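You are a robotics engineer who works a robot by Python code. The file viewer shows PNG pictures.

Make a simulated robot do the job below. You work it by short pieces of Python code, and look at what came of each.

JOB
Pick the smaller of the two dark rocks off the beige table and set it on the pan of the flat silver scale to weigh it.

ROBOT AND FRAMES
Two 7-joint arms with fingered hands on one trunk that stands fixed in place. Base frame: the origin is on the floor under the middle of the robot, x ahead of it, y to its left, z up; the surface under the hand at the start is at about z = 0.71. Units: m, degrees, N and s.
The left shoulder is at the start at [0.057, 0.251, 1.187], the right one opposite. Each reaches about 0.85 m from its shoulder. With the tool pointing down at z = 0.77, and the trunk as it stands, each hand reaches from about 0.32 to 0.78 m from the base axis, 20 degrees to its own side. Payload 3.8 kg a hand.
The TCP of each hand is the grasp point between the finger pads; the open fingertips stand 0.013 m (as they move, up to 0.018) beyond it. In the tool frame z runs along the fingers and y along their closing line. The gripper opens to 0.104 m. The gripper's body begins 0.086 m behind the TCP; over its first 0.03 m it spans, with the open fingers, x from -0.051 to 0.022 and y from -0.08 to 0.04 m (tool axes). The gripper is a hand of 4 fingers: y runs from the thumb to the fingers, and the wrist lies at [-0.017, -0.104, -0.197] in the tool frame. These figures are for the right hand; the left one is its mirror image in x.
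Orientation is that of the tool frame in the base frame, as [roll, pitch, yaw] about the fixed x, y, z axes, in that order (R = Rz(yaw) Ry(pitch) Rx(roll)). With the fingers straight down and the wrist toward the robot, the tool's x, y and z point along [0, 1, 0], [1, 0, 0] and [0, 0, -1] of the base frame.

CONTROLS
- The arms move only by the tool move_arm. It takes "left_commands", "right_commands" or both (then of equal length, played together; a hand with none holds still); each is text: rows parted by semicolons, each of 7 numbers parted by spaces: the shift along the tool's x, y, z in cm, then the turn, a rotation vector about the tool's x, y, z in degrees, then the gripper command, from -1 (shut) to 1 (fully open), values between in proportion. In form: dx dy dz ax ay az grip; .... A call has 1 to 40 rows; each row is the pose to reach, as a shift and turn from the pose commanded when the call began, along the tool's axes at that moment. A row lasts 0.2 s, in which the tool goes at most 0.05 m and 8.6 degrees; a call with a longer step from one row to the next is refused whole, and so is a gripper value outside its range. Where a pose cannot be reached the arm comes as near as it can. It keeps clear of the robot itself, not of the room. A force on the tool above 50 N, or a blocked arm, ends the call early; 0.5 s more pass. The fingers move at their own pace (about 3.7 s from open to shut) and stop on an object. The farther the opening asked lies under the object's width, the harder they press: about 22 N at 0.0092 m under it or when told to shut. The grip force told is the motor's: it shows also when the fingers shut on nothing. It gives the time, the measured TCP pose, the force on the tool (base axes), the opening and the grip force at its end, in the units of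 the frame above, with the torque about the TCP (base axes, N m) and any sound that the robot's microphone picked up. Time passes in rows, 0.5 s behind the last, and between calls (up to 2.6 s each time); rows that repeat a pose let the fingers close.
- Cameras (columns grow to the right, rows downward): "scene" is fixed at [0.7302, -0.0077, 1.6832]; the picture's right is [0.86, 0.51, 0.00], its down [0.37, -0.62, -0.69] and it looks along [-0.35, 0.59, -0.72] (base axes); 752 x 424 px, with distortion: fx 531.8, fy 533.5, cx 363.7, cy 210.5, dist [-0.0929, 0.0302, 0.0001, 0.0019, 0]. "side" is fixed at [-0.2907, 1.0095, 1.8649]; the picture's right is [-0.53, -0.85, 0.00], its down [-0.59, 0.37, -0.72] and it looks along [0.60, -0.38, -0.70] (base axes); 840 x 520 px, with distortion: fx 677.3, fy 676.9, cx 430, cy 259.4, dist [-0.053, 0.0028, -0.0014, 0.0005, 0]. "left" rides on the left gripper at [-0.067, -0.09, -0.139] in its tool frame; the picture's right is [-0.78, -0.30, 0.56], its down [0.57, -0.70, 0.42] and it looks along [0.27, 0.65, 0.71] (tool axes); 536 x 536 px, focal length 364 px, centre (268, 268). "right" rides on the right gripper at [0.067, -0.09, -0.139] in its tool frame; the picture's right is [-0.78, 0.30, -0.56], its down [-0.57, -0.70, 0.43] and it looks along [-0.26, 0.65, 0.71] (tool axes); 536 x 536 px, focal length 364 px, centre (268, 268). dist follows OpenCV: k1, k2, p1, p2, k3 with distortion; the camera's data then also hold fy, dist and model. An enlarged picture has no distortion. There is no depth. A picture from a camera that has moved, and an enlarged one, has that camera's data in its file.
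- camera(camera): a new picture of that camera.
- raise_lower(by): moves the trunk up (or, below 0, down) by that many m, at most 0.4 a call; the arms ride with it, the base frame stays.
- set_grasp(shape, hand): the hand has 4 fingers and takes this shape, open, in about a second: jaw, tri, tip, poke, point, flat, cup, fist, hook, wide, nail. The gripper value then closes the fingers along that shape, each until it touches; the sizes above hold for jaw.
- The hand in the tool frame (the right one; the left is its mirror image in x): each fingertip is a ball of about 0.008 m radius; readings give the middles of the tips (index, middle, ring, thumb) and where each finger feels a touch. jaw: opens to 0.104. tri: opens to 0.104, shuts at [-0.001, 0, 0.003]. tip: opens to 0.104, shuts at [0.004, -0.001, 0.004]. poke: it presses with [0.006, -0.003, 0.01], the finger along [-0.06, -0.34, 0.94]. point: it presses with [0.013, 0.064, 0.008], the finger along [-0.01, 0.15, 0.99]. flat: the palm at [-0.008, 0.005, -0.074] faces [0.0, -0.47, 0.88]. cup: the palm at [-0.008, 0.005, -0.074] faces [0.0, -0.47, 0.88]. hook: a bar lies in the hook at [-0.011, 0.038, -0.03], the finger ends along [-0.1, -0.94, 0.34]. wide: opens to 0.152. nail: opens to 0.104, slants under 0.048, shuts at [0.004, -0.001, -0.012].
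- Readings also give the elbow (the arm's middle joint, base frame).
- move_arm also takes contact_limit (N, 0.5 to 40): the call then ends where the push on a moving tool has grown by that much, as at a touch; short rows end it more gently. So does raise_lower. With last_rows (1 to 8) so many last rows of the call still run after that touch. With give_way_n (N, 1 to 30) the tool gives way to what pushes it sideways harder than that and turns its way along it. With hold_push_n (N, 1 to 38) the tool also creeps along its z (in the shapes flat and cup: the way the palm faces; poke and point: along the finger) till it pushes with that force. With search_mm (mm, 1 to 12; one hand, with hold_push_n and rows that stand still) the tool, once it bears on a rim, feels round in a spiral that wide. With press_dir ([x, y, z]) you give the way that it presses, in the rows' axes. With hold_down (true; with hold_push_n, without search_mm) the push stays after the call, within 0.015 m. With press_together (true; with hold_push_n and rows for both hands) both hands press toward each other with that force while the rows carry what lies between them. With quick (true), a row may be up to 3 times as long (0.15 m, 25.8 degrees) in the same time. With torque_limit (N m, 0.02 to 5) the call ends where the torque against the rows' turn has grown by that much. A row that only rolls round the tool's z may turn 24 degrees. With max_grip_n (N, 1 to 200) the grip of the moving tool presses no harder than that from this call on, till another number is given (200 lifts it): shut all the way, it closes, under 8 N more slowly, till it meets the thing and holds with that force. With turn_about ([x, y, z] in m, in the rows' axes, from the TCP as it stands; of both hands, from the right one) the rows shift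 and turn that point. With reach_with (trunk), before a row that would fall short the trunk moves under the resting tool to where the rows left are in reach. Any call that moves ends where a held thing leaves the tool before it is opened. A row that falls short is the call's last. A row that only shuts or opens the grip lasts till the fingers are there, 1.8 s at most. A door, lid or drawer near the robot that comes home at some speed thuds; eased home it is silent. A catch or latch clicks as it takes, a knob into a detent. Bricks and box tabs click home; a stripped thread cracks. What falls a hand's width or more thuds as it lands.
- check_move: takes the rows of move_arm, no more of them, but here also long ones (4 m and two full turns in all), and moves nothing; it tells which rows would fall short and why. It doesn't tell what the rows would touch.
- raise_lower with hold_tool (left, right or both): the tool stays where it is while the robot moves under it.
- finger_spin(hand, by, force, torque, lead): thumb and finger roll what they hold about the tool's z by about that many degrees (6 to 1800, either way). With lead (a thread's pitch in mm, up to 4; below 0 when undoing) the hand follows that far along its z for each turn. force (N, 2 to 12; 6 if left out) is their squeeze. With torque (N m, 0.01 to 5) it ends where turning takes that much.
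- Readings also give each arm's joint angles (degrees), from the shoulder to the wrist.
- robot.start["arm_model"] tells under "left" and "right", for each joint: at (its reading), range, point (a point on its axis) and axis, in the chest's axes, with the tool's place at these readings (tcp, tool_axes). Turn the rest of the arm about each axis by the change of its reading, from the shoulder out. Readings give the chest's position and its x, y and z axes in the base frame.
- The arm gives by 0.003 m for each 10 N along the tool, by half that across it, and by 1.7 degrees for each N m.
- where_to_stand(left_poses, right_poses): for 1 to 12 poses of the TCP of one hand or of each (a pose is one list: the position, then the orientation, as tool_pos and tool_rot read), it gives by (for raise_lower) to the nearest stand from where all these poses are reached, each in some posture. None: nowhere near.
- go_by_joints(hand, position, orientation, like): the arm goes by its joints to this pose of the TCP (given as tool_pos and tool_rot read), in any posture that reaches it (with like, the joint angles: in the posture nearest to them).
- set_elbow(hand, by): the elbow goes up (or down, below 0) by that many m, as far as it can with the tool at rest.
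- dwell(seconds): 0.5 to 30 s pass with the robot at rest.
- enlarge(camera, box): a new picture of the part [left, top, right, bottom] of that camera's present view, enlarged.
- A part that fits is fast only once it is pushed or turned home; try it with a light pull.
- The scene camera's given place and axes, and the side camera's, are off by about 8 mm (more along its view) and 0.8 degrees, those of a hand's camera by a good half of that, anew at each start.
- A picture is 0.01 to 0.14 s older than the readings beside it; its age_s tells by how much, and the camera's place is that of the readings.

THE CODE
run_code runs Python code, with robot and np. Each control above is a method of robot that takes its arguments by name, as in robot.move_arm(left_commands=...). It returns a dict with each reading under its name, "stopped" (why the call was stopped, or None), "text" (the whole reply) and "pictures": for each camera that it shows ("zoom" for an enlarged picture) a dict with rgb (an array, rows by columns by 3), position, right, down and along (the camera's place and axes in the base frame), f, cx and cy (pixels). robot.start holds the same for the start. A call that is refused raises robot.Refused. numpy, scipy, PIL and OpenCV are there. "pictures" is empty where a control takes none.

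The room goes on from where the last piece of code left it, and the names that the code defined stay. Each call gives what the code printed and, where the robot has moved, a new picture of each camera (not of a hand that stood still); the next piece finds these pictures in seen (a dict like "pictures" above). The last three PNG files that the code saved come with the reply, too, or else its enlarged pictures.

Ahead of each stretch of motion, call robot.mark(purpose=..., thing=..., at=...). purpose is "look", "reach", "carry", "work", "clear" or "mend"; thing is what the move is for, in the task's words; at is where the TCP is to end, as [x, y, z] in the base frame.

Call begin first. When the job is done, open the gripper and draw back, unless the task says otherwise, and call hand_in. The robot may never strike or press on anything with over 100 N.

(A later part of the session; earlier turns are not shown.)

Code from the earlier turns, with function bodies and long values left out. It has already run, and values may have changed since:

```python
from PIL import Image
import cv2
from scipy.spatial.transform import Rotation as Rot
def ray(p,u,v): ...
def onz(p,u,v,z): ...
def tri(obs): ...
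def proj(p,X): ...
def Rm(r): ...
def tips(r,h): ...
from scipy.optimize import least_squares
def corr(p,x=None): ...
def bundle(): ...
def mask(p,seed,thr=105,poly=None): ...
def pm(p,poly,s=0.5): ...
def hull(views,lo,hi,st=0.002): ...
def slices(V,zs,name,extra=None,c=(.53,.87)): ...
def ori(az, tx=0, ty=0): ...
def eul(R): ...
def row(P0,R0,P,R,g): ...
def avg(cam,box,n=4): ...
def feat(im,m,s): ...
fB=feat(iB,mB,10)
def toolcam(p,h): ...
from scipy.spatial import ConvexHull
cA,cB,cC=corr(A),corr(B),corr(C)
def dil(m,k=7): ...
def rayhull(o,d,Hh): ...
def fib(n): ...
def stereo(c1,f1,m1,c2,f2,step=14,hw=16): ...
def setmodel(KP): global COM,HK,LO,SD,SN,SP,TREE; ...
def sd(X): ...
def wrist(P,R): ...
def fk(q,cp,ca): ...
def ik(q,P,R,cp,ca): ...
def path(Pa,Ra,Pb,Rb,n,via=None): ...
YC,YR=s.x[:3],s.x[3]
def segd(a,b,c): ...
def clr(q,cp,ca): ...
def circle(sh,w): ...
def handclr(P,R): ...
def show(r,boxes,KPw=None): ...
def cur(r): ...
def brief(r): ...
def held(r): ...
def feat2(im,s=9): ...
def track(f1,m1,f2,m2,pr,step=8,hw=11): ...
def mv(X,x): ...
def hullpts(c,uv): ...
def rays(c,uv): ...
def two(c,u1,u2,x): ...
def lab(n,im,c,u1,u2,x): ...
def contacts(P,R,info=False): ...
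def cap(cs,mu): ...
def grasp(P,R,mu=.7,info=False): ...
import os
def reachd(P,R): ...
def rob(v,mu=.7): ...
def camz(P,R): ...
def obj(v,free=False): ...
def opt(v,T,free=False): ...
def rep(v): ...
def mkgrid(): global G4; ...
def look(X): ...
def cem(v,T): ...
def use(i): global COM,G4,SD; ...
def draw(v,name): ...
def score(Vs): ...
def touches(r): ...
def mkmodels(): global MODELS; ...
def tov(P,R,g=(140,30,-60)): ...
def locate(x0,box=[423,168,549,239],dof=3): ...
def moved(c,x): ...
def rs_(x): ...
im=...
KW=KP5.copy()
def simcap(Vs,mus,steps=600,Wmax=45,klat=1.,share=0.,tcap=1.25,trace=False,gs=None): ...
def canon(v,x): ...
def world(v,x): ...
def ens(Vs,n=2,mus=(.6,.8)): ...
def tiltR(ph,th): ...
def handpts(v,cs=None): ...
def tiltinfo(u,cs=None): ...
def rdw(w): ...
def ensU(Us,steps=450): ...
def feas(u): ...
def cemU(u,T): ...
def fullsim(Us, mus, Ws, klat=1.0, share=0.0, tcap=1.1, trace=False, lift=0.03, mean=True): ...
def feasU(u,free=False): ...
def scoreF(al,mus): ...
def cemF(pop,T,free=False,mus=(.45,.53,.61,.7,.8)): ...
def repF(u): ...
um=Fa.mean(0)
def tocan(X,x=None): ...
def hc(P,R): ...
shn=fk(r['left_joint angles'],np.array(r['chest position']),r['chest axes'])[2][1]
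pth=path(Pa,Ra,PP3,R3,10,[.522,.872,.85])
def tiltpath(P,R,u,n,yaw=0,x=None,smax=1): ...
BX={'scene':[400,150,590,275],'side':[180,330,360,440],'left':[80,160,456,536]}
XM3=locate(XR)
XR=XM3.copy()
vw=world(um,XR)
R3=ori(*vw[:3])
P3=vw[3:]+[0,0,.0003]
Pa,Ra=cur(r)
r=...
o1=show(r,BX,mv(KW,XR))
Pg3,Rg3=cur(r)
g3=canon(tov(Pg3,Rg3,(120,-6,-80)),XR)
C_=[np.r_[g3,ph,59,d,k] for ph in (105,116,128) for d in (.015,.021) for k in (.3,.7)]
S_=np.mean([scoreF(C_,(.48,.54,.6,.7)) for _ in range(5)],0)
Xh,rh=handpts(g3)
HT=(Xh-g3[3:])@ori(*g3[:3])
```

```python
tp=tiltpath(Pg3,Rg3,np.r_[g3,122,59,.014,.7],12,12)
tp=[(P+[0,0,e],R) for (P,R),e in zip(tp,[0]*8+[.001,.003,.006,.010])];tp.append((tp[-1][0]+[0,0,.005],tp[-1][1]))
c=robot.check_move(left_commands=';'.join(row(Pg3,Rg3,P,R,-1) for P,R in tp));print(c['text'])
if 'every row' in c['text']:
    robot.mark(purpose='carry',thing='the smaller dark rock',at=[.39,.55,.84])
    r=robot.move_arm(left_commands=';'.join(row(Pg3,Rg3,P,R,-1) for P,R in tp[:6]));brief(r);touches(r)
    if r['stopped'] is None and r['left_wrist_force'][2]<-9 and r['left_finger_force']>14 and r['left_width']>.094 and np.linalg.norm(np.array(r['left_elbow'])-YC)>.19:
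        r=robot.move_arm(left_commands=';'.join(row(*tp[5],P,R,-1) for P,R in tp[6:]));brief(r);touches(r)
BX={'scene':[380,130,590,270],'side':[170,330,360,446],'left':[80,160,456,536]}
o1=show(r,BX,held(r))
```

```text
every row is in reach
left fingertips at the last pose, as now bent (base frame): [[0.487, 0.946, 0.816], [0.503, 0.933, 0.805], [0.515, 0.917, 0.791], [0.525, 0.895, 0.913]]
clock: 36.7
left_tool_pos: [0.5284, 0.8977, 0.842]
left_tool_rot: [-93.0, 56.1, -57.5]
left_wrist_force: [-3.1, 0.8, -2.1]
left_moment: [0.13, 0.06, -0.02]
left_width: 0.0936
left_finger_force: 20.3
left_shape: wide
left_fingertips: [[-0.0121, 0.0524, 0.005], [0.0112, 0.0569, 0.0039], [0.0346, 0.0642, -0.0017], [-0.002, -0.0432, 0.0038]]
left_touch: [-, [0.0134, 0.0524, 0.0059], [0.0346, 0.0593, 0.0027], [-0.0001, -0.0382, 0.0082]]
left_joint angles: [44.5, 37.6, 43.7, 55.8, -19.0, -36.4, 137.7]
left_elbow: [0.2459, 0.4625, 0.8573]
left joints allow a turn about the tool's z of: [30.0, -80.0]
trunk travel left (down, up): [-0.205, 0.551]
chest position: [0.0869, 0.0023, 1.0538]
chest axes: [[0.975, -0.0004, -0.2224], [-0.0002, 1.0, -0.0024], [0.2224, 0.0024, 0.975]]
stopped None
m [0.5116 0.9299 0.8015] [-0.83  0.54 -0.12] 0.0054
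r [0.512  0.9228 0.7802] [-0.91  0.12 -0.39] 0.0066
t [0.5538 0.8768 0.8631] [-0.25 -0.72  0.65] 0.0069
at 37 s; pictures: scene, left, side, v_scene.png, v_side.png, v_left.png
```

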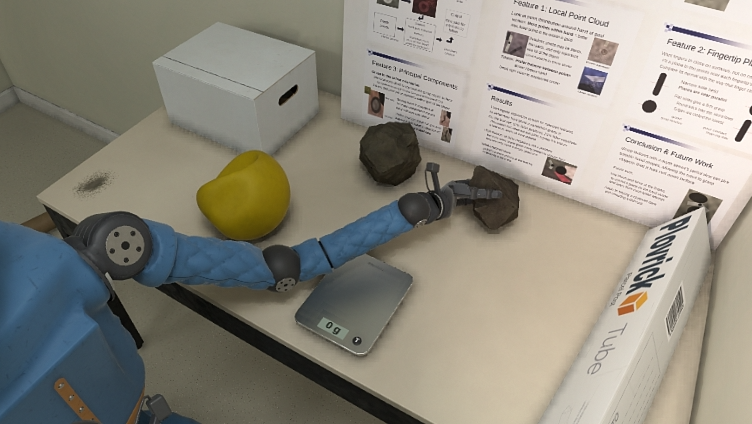

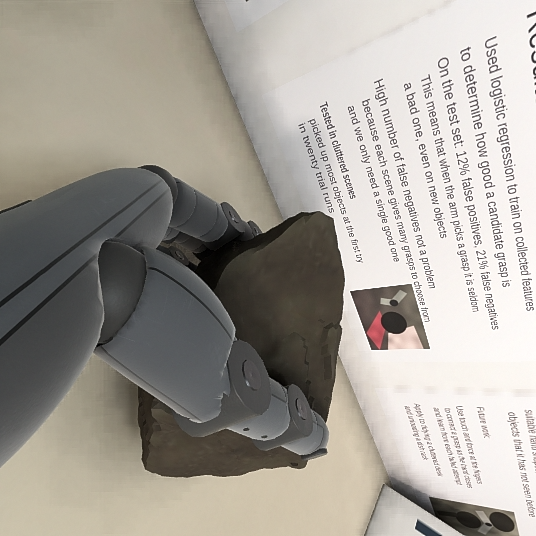

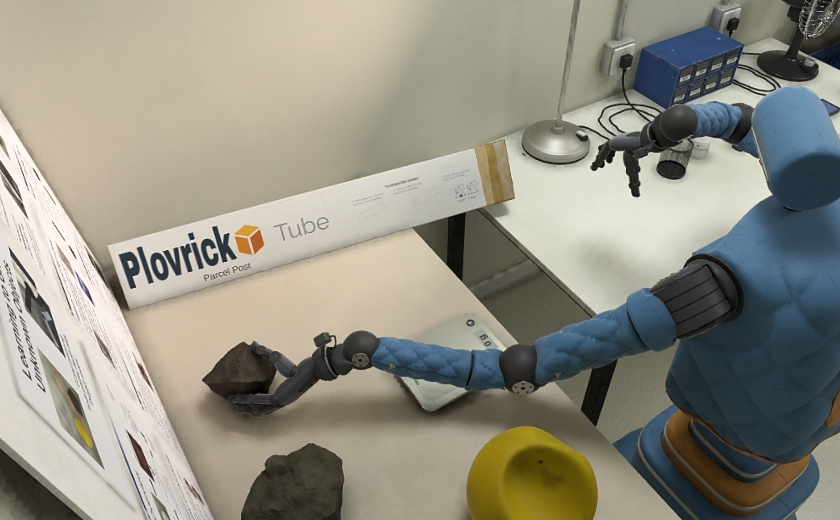

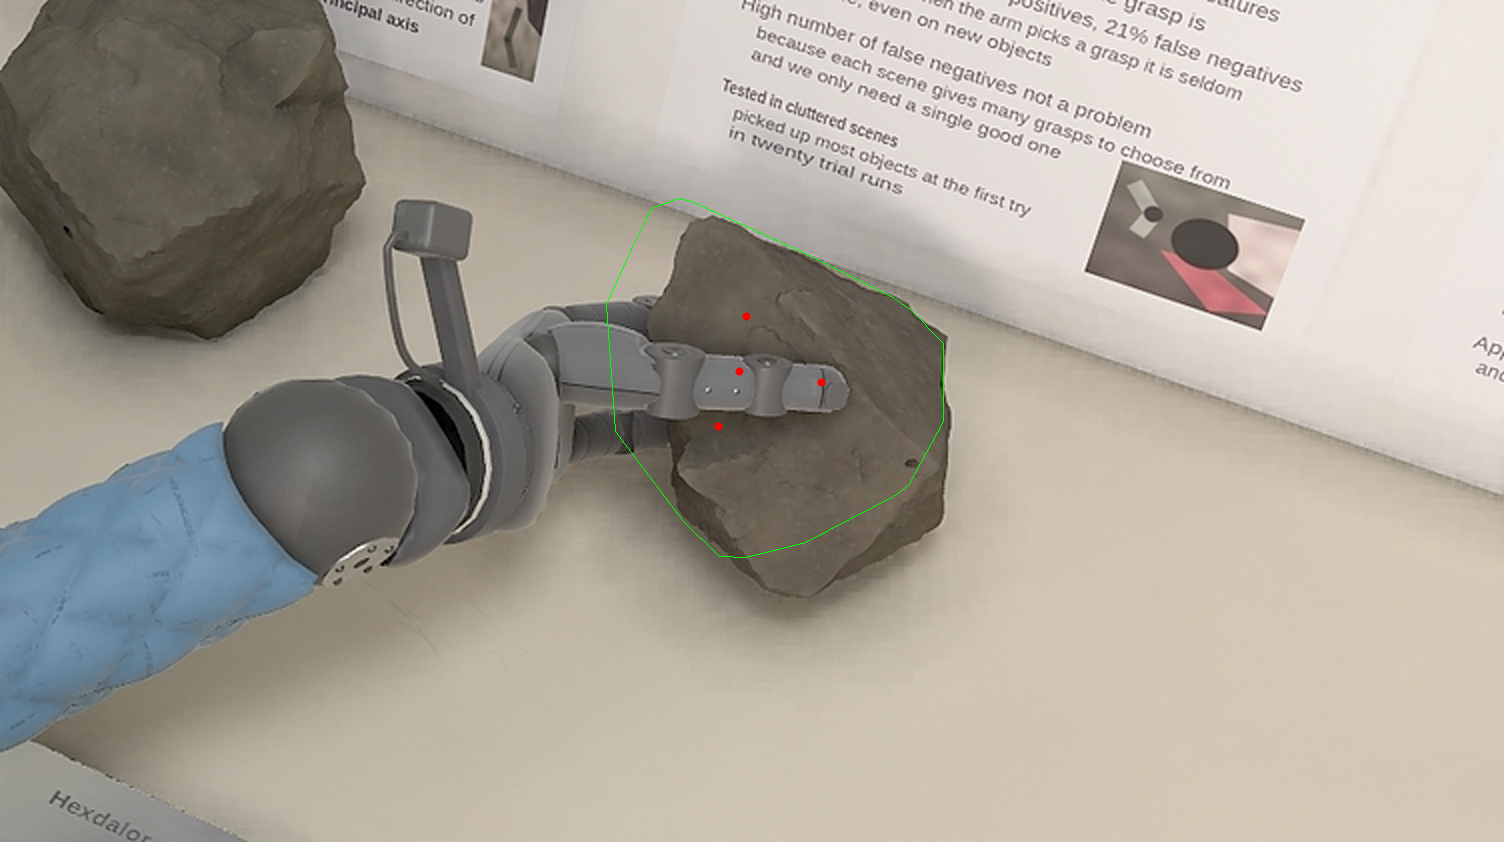

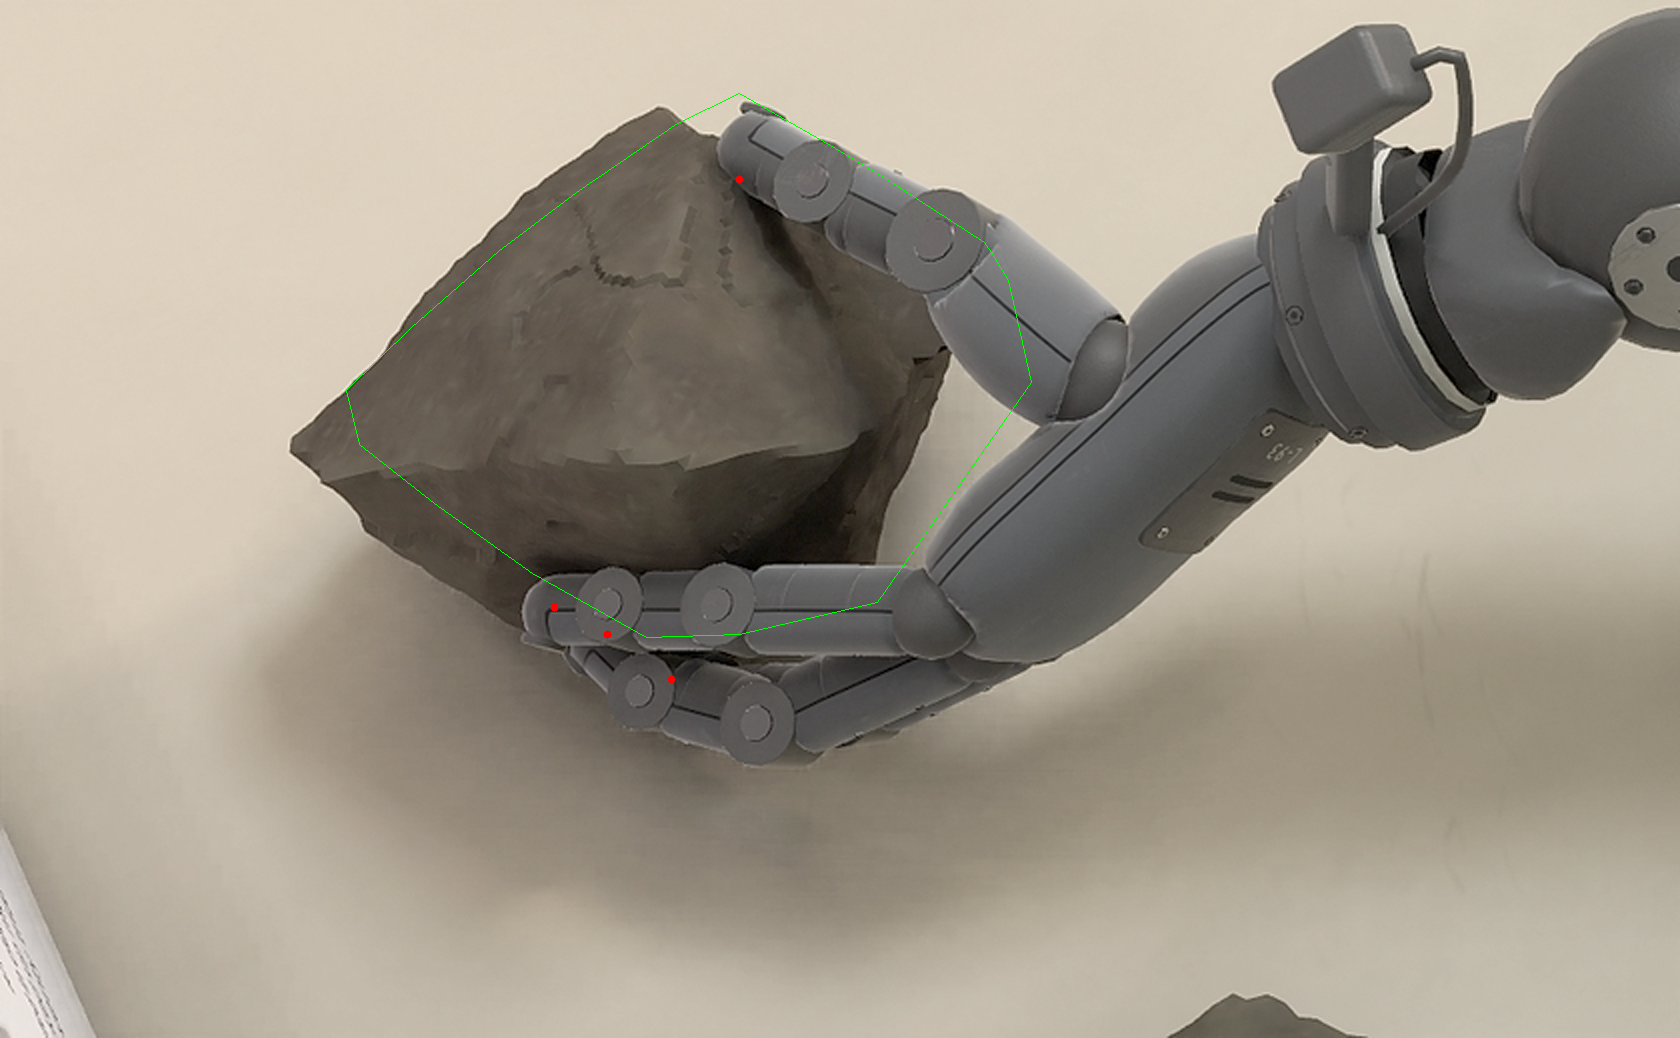

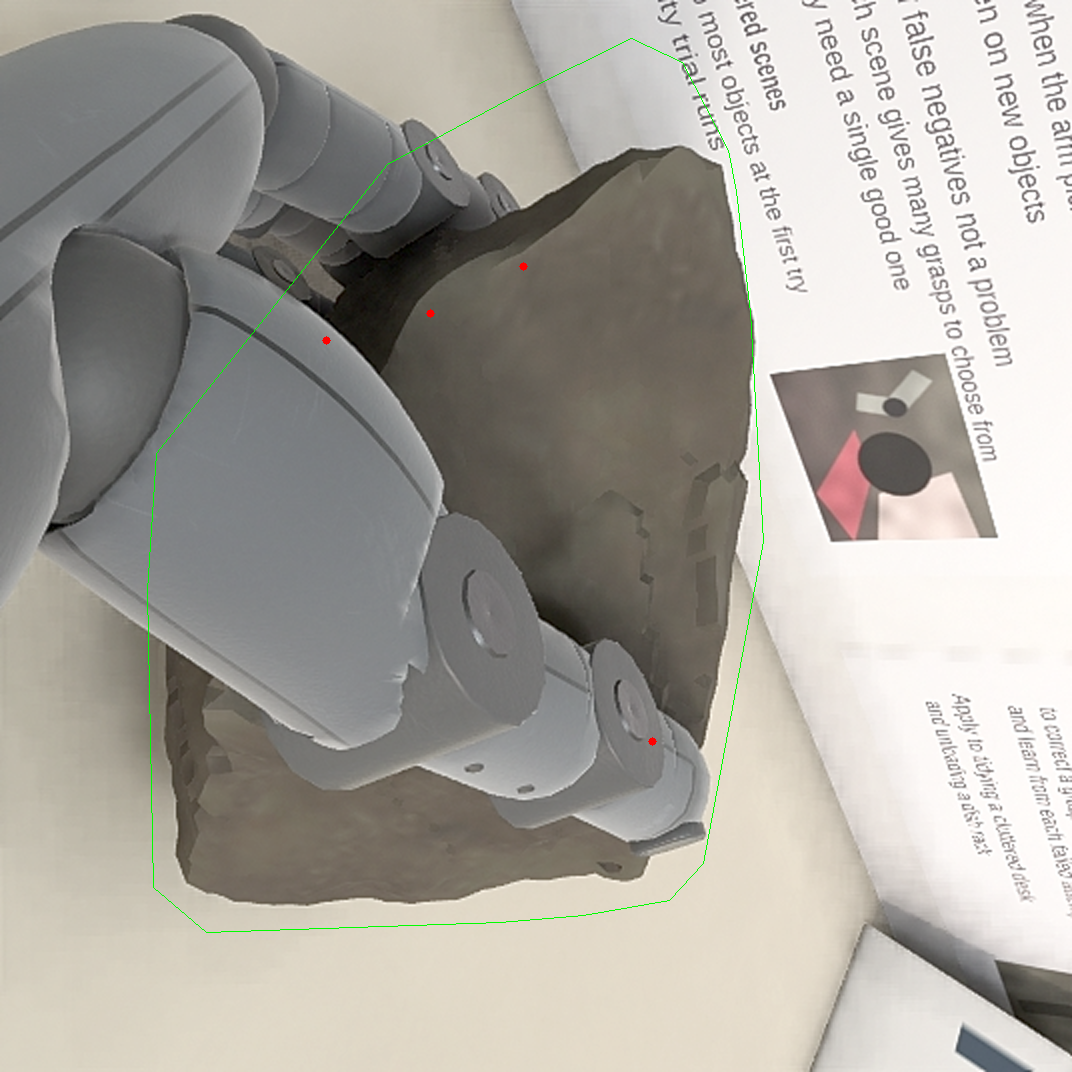

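```python
Ln=corr(o1['left']);An=corr(o1['scene']);Bn=corr(o1['side'])
FP=dict(hole=[.555,.8184,.8159],step=[.5137,.8616,.8671],step2=[.5244,.844,.8585],s3=[.5134,.8486,.8559],s4=[.5184,.8422,.8529],right=[.590,.922,.808],spur=[.470,.8255,.817],notch=[.5025,.8255,.821],hole2=[.579,.873,.813],tip=[.486,.897,.882])
def fit6(ob,x0):
    s=least_squares(lambda x:np.concatenate([(proj(c,mv(np.array(FP[k]),x))[0]-[u/2,v/2])/c['f']*np.linalg.norm(c['position']-mv(COM,x))*1000 for c,u,v,k in ob]),x0,loss='soft_l1');print(s.x[:3],np.degrees(s.x[3:]),s.fun.round(1));return s.x
ob=[(An,912,463,'hole'),(An,778,296,'step'),(An,812,333,'step2'),(An,946,337,'right'),(An,678,468,'spur'),(Ln,612,867,'hole'),(Ln,706,595,'step2'),(Ln,640,537,'s3'),(Ln,646,579,'s4'),(Ln,205,712,'spur'),(Bn,680,283,'step'),(Bn,692,208,'step2'),(Bn,723,250,'s3'),(Bn,291,445,'right')]
X4=fit6(ob,np.r_[.02,.03,.02,-.3,0,.4]);R4=Rot.from_rotvec(X4[3:]).as_matrix();print('up axis',R4[:,2],np.degrees(np.arccos(R4[2,2])))
K4=mv(KW,X4);i=np.argsort(K4[:,2])[:8];print(np.c_[K4[i],KW[i]]);print('COM',mv(COM,X4))
print(tocan(tips(r,'left'),X4))
o2=show(r,{'scene':[423,160,563,245],'side':[182,330,322,420],'left':[80,160,456,536]},K4)
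```

```text
[0.0274 0.0236 0.0138] [-12.3814 -11.9265  28.7581] [-1.7 -0.6 -1.8  0.5 -0.5  1.5  0.   0.2 -1.8  1.4  0.5  1.7  0.6  6.3  1.9  8.   1.7 11.   1.6 -0.8 -1.2  2.9  0.1  2.2  0.4  3.1 -1.1  3.9]
up axis [-0.2492  0.1532  0.9563] 17.0097524396927
[[0.5126 0.9151 0.7672 0.499  0.91   0.767 ]
 [0.5249 0.9381 0.7677 0.521  0.924  0.768 ]
 [0.5077 0.8848 0.7686 0.48   0.886  0.765 ]
 [0.5267 0.8657 0.7767 0.488  0.859  0.765 ]
 [0.5805 0.9481 0.7775 0.575  0.905  0.765 ]
 [0.5879 0.9022 0.7868 0.56   0.86   0.765 ]
 [0.5536 0.9609 0.7893 0.56   0.925  0.785 ]
 [0.5087 0.9314 0.7897 0.507  0.92   0.792 ]]
COM [0.5423 0.9025 0.8222]
[[0.512  0.9226 0.8265]
 [0.508  0.9191 0.8033]
 [0.499  0.9176 0.7799]
 [0.5258 0.8296 0.8466]]
at 37 s; pictures: v_scene.png, v_side.png, v_left.png
```

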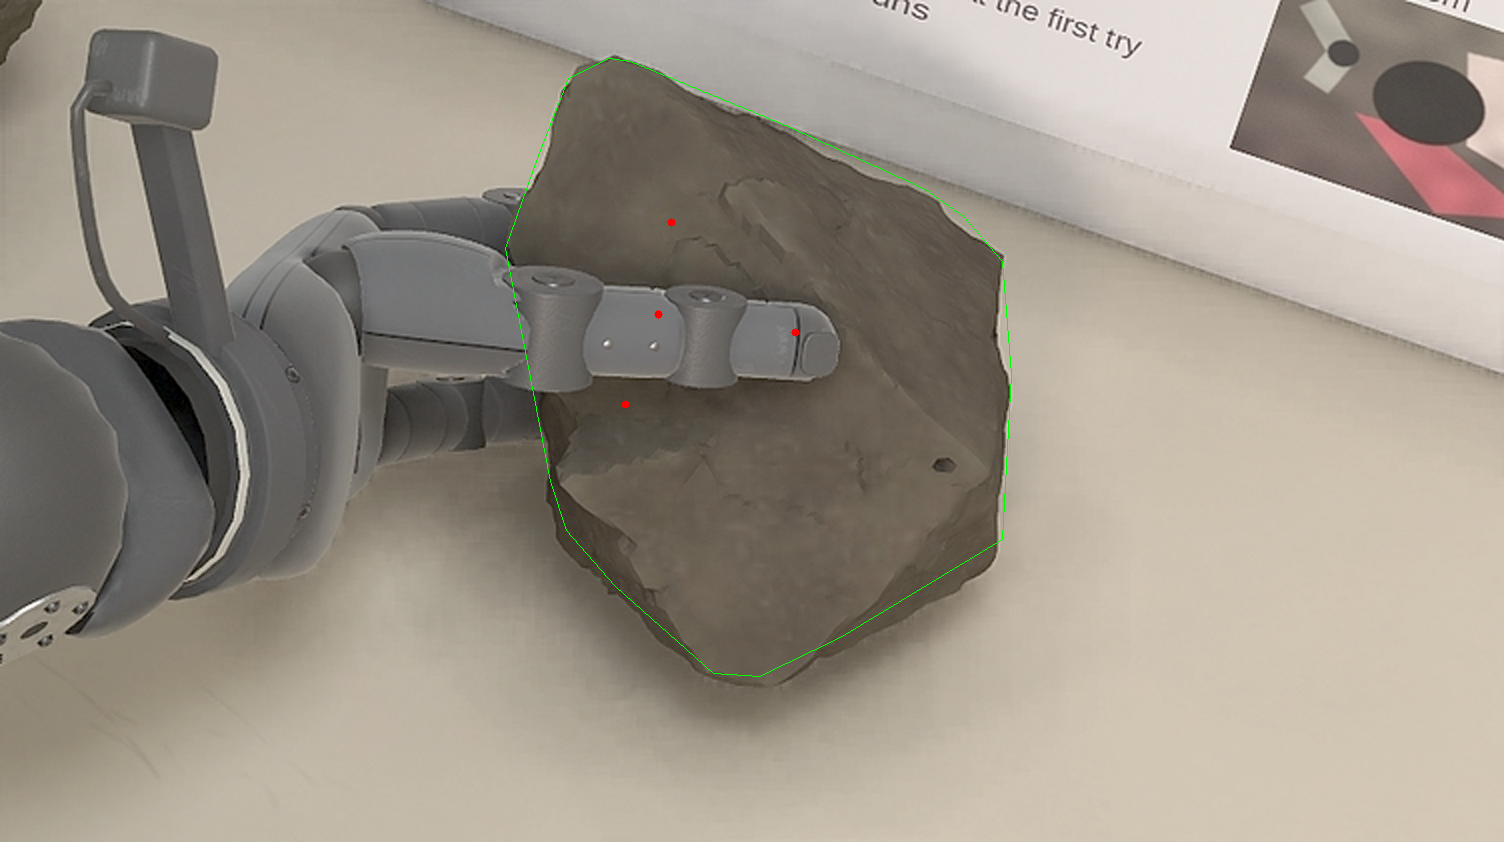

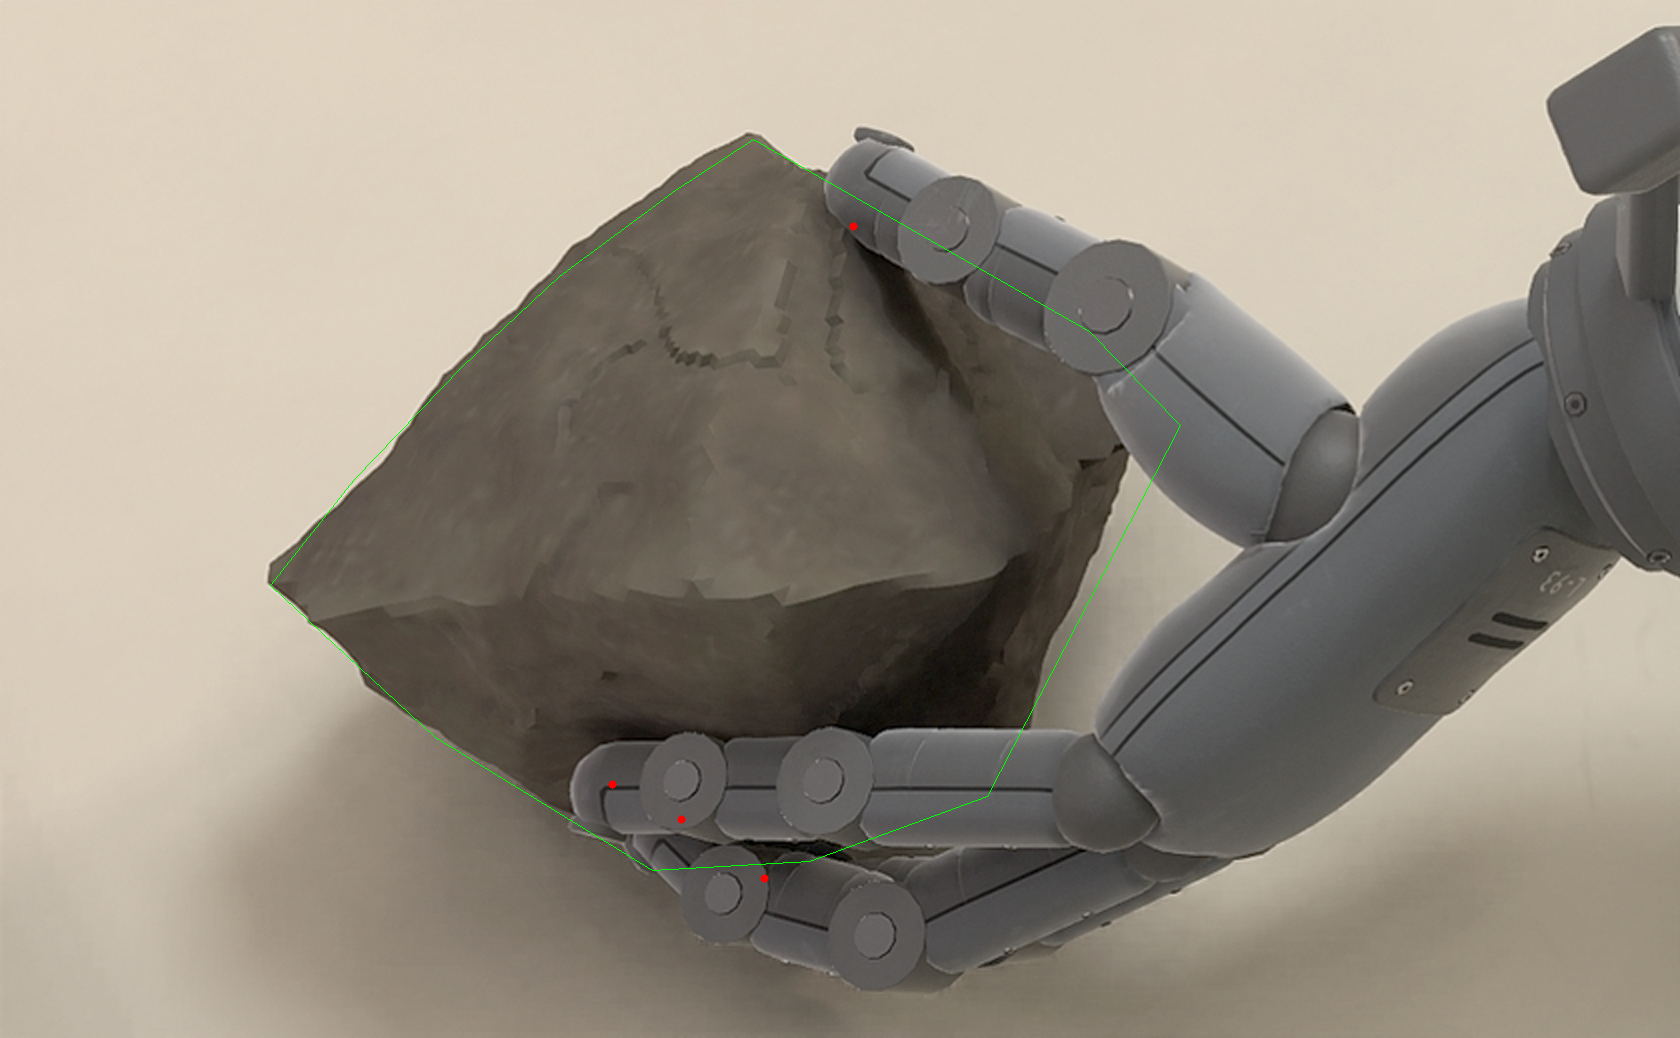

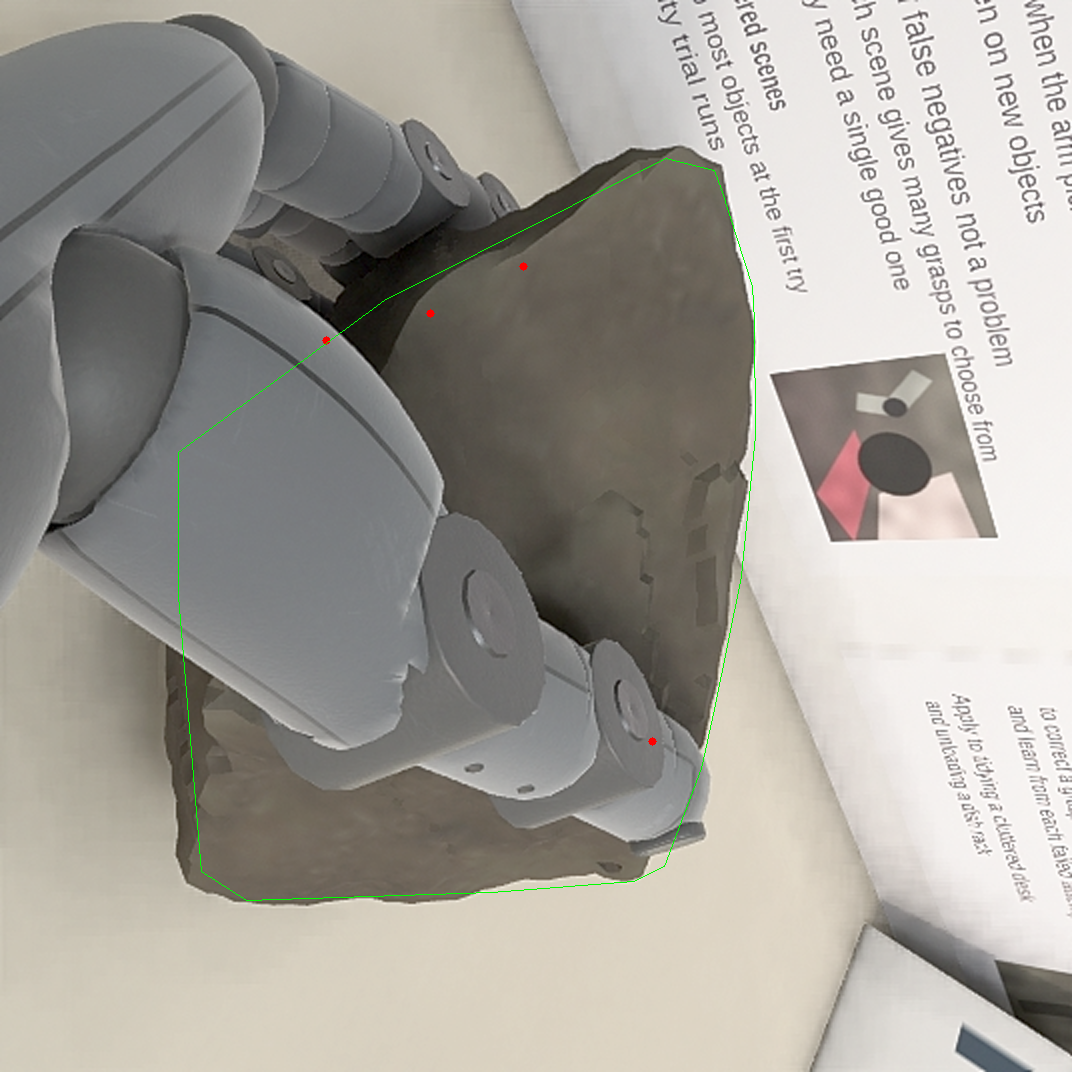

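```python
r=robot.dwell(seconds=0.5);brief(r);touches(r)
o2=show(r,{'scene':[423,160,563,245],'side':[182,330,322,420],'left':[80,160,456,536]},K4)
```

```text
clock: 37.2
left_tool_pos: [0.5271, 0.8979, 0.8495]
left_tool_rot: [-92.3, 55.8, -56.9]
left_wrist_force: [-1.6, -1.4, 6.7]
left_mean force: [-1.01, -2.27, 4.07]
left_moment: [0.15, 0.37, 0.2]
left_width: 0.0472
left_finger_force: 20.3
left_shape: wide
left_fingertips: [[-0.0092, 0.025, 0.0025], [0.0112, 0.0443, 0.0052], [0.0355, 0.0573, 0.0002], [-0.0012, -0.0328, 0.0027]]
left_touch: [[-0.0044, 0.0213, 0.0057], [0.0147, 0.0429, 0.0111], [0.0354, 0.0542, 0.0034], [0.0001, -0.0274, 0.0039]]
left_joint angles: [45.1, 37.8, 43.6, 55.8, -18.9, -36.7, 137.7]
left_elbow: [0.2508, 0.464, 0.8559]
trunk travel left (down, up): [-0.205, 0.551]
chest position: [0.0856, 0.0005, 1.0543]
chest axes: [[0.9752, -0.0002, -0.2214], [0.0001, 1.0, -0.0006], [0.2214, 0.0006, 0.9752]]
stopped None
i [0.5201 0.9175 0.841 ] [-0.86  0.42  0.29] 0.0069
m [0.5199 0.9261 0.813 ] [-0.94 -0.11  0.32] 0.007
r [0.5145 0.9195 0.7897] [-0.92  0.04 -0.39] 0.0045
t [0.5436 0.8817 0.8647] [ 0.22 -0.65  0.73] 0.0057
at 37 s; pictures: scene, left, side, v_scene.png, v_side.png, v_left.png
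```

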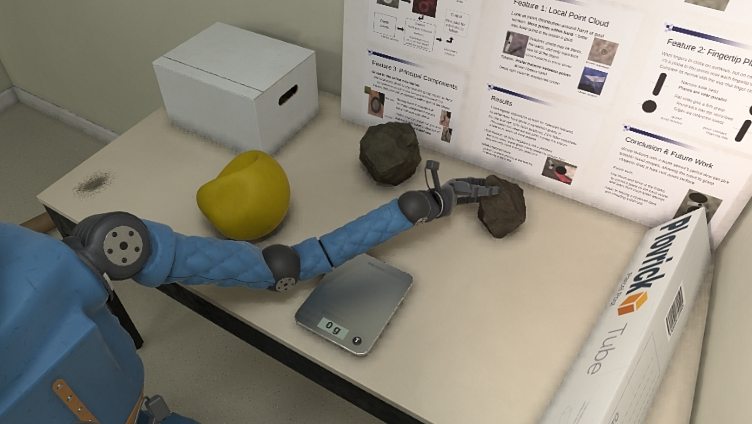

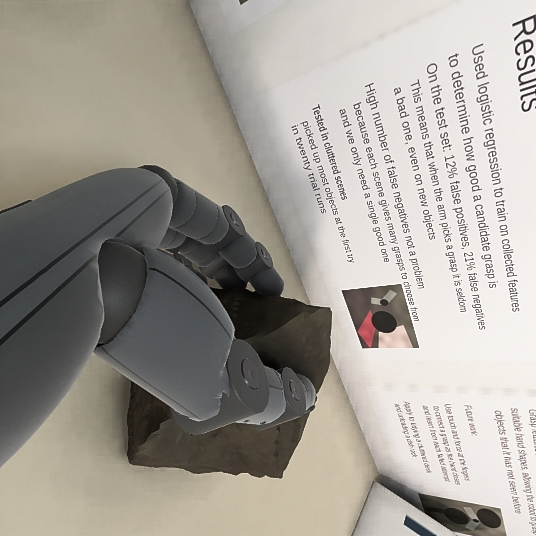

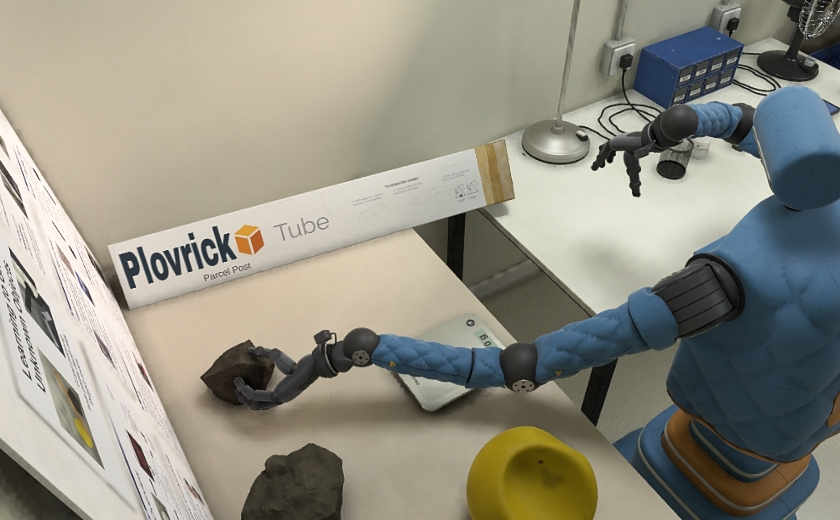

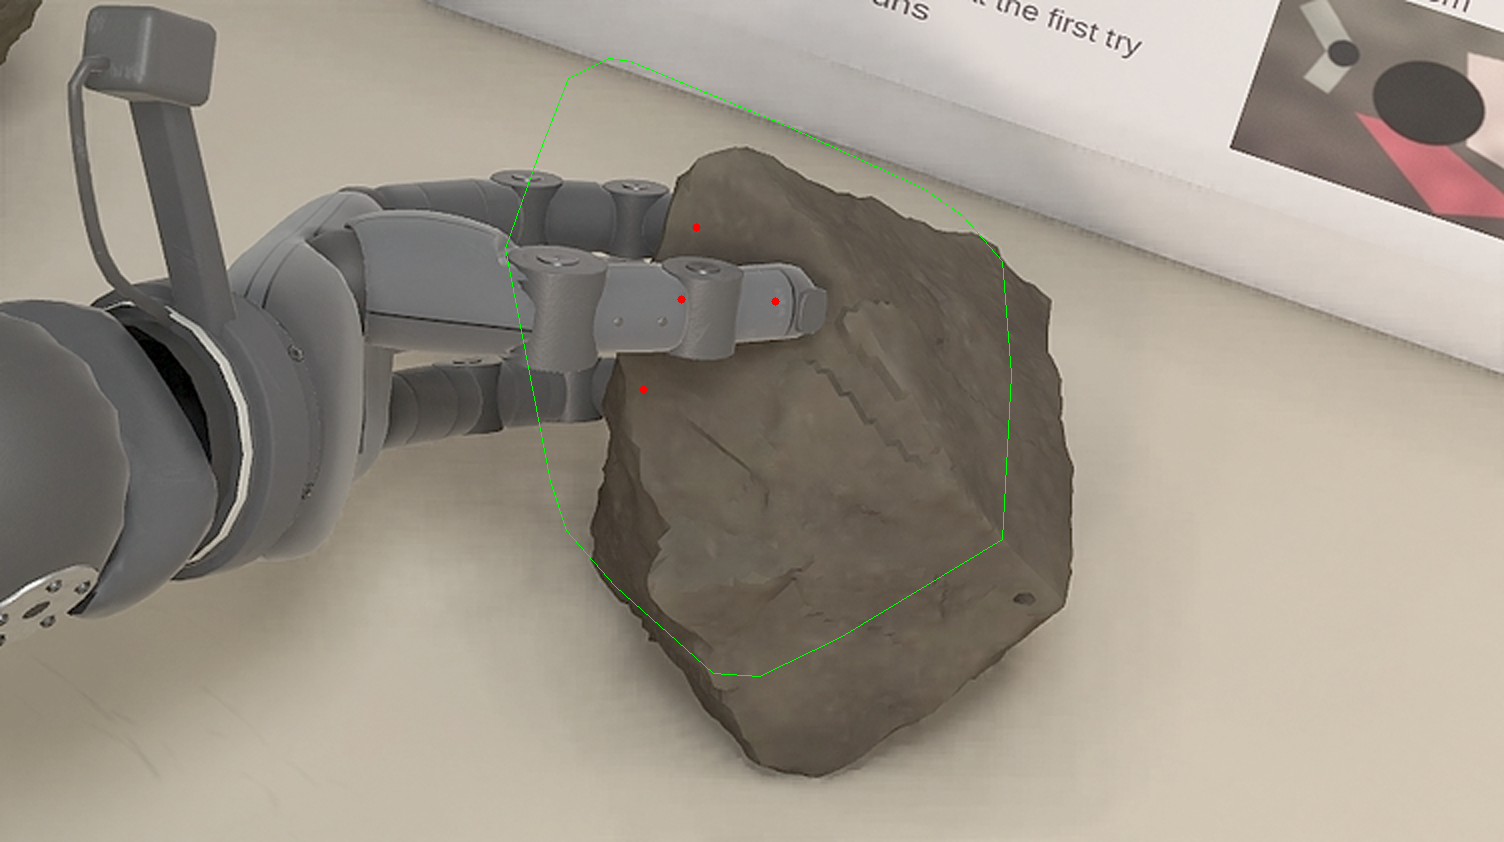

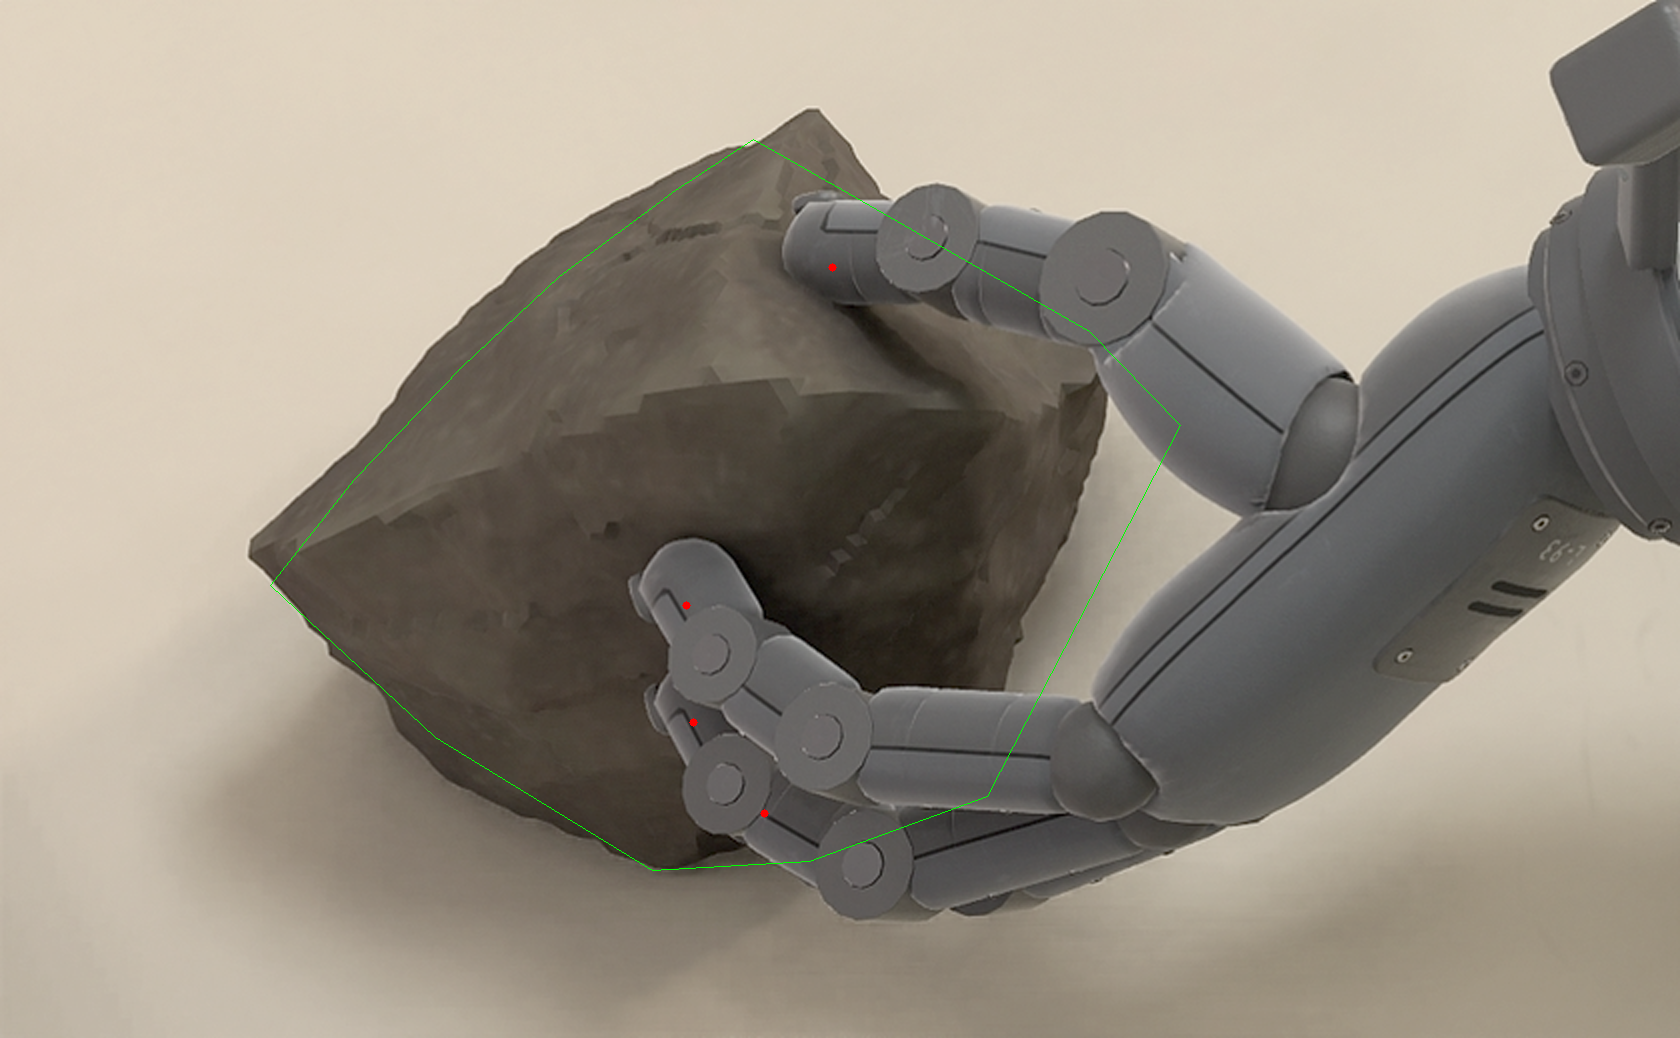

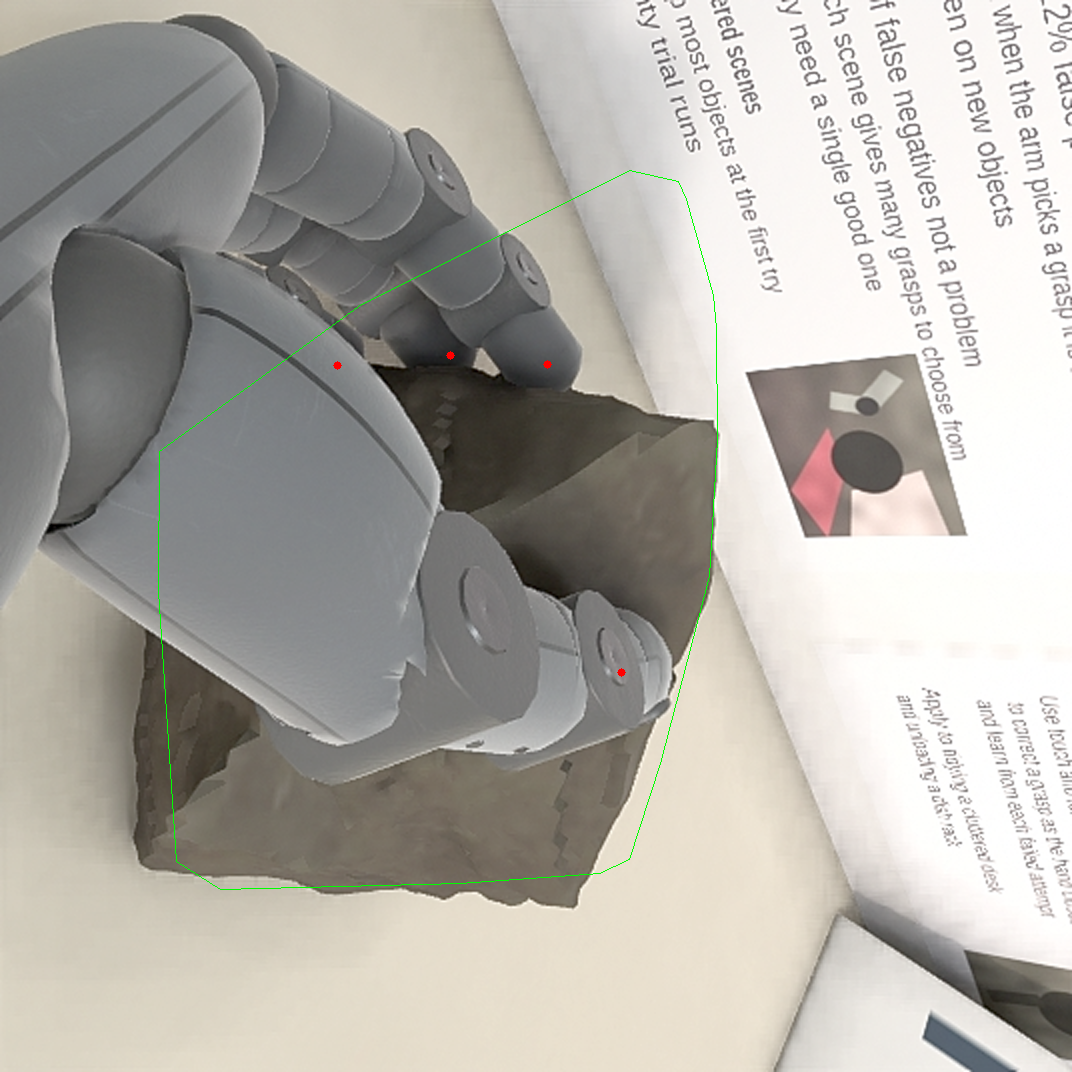

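```python
An=corr(o2['scene']);Bn=corr(o2['side'])
ob=[(An,1024,598,'hole'),(An,843,309,'step'),(An,900,395,'step2'),(An,1050,300,'right'),(An,650,590,'spur'),(An,805,568,'notch'),(Bn,249,550,'right')]
X5=fit6(ob,np.r_[.035,.03,0,0,0,.6]);X5=locate(np.r_[X5[:2],0,0,0,X5[5]],box=[433,168,559,239])
import glob
fs=sorted(glob.glob('*_zoom.png'),key=os.path.getmtime);print(fs[-14:])
iA5=avg('scene',[423,160,563,245],6);iB5=avg('side',[182,330,322,420],6);fA5,mA5=feat2(iA5);fB5,mB5=feat2(iB5,10)
iT=np.array(Image.open(fs[-11]).convert('RGB')).astype(np.float32)
Image.fromarray(cv2.resize(np.clip(255*(iT[150:380,240:540]/125.)**.8,0,255).astype(np.uint8),None,fx=4,fy=4,interpolation=cv2.INTER_CUBIC)).save('tilted.png')
HV=ConvexHull(COM+(KW-COM)*1.06)
s55=stereo(moved(Bn,X5),fB5,mB5,cB,fB,step=12,hw=10)
im=cv2.resize((255*(iB5/255)**.5).astype(np.uint8),None,fx=4,fy=4)
for q in s55:
    if q[0]>.68:
        for j,c in enumerate(((255,255,0),(0,255,0),(0,0,255))): cv2.putText(im,'%d'%(q[1+j]*1000),(int(q[7]*4-12),int(q[8]*4-8+12*j)),0,.42,c)
Image.fromarray(im[150:1800,450:2300]).save('s55.png')
im=cv2.resize(np.clip(255*(o2['left']['rgb']/150.)**.7,0,255).astype(np.uint8),None,fx=2,fy=2)
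for (u,v),X in zip(proj(corr(o2['left']),mv(KW,X5))*2,KW):
    if X[0]<.52: cv2.circle(im,(int(u),int(v)),3,(0,255,0),-1);cv2.putText(im,'%d %d %d'%tuple(X*1000),(int(u),int(v)),0,.4,(255,0,0))
Image.fromarray(im).save('lv.png')
```

```text
[0.0378 0.0264 0.0022] [ 0.3719 -0.2067 33.6643] [ 0.9  0.  -0.   0.5  0.5 -0.9  0.4 -0.3 -0.1 -0.2 -2.5  0.6  0.4  0.3]
ncc 0.47924724221229553 [0.0351 0.0256 0.     0.     0.     0.6303] 36.11429196526478
[]
Traceback (most recent call last):
  File "code59", line 8, in <module>
    iT=np.array(Image.open(fs[-11]).convert('RGB')).astype(np.float32)
                           ~~^^^^^
IndexError: list index out of range
at 37 s; pictures: 210_zoom.png, 211_zoom.png, 212_zoom.png
```

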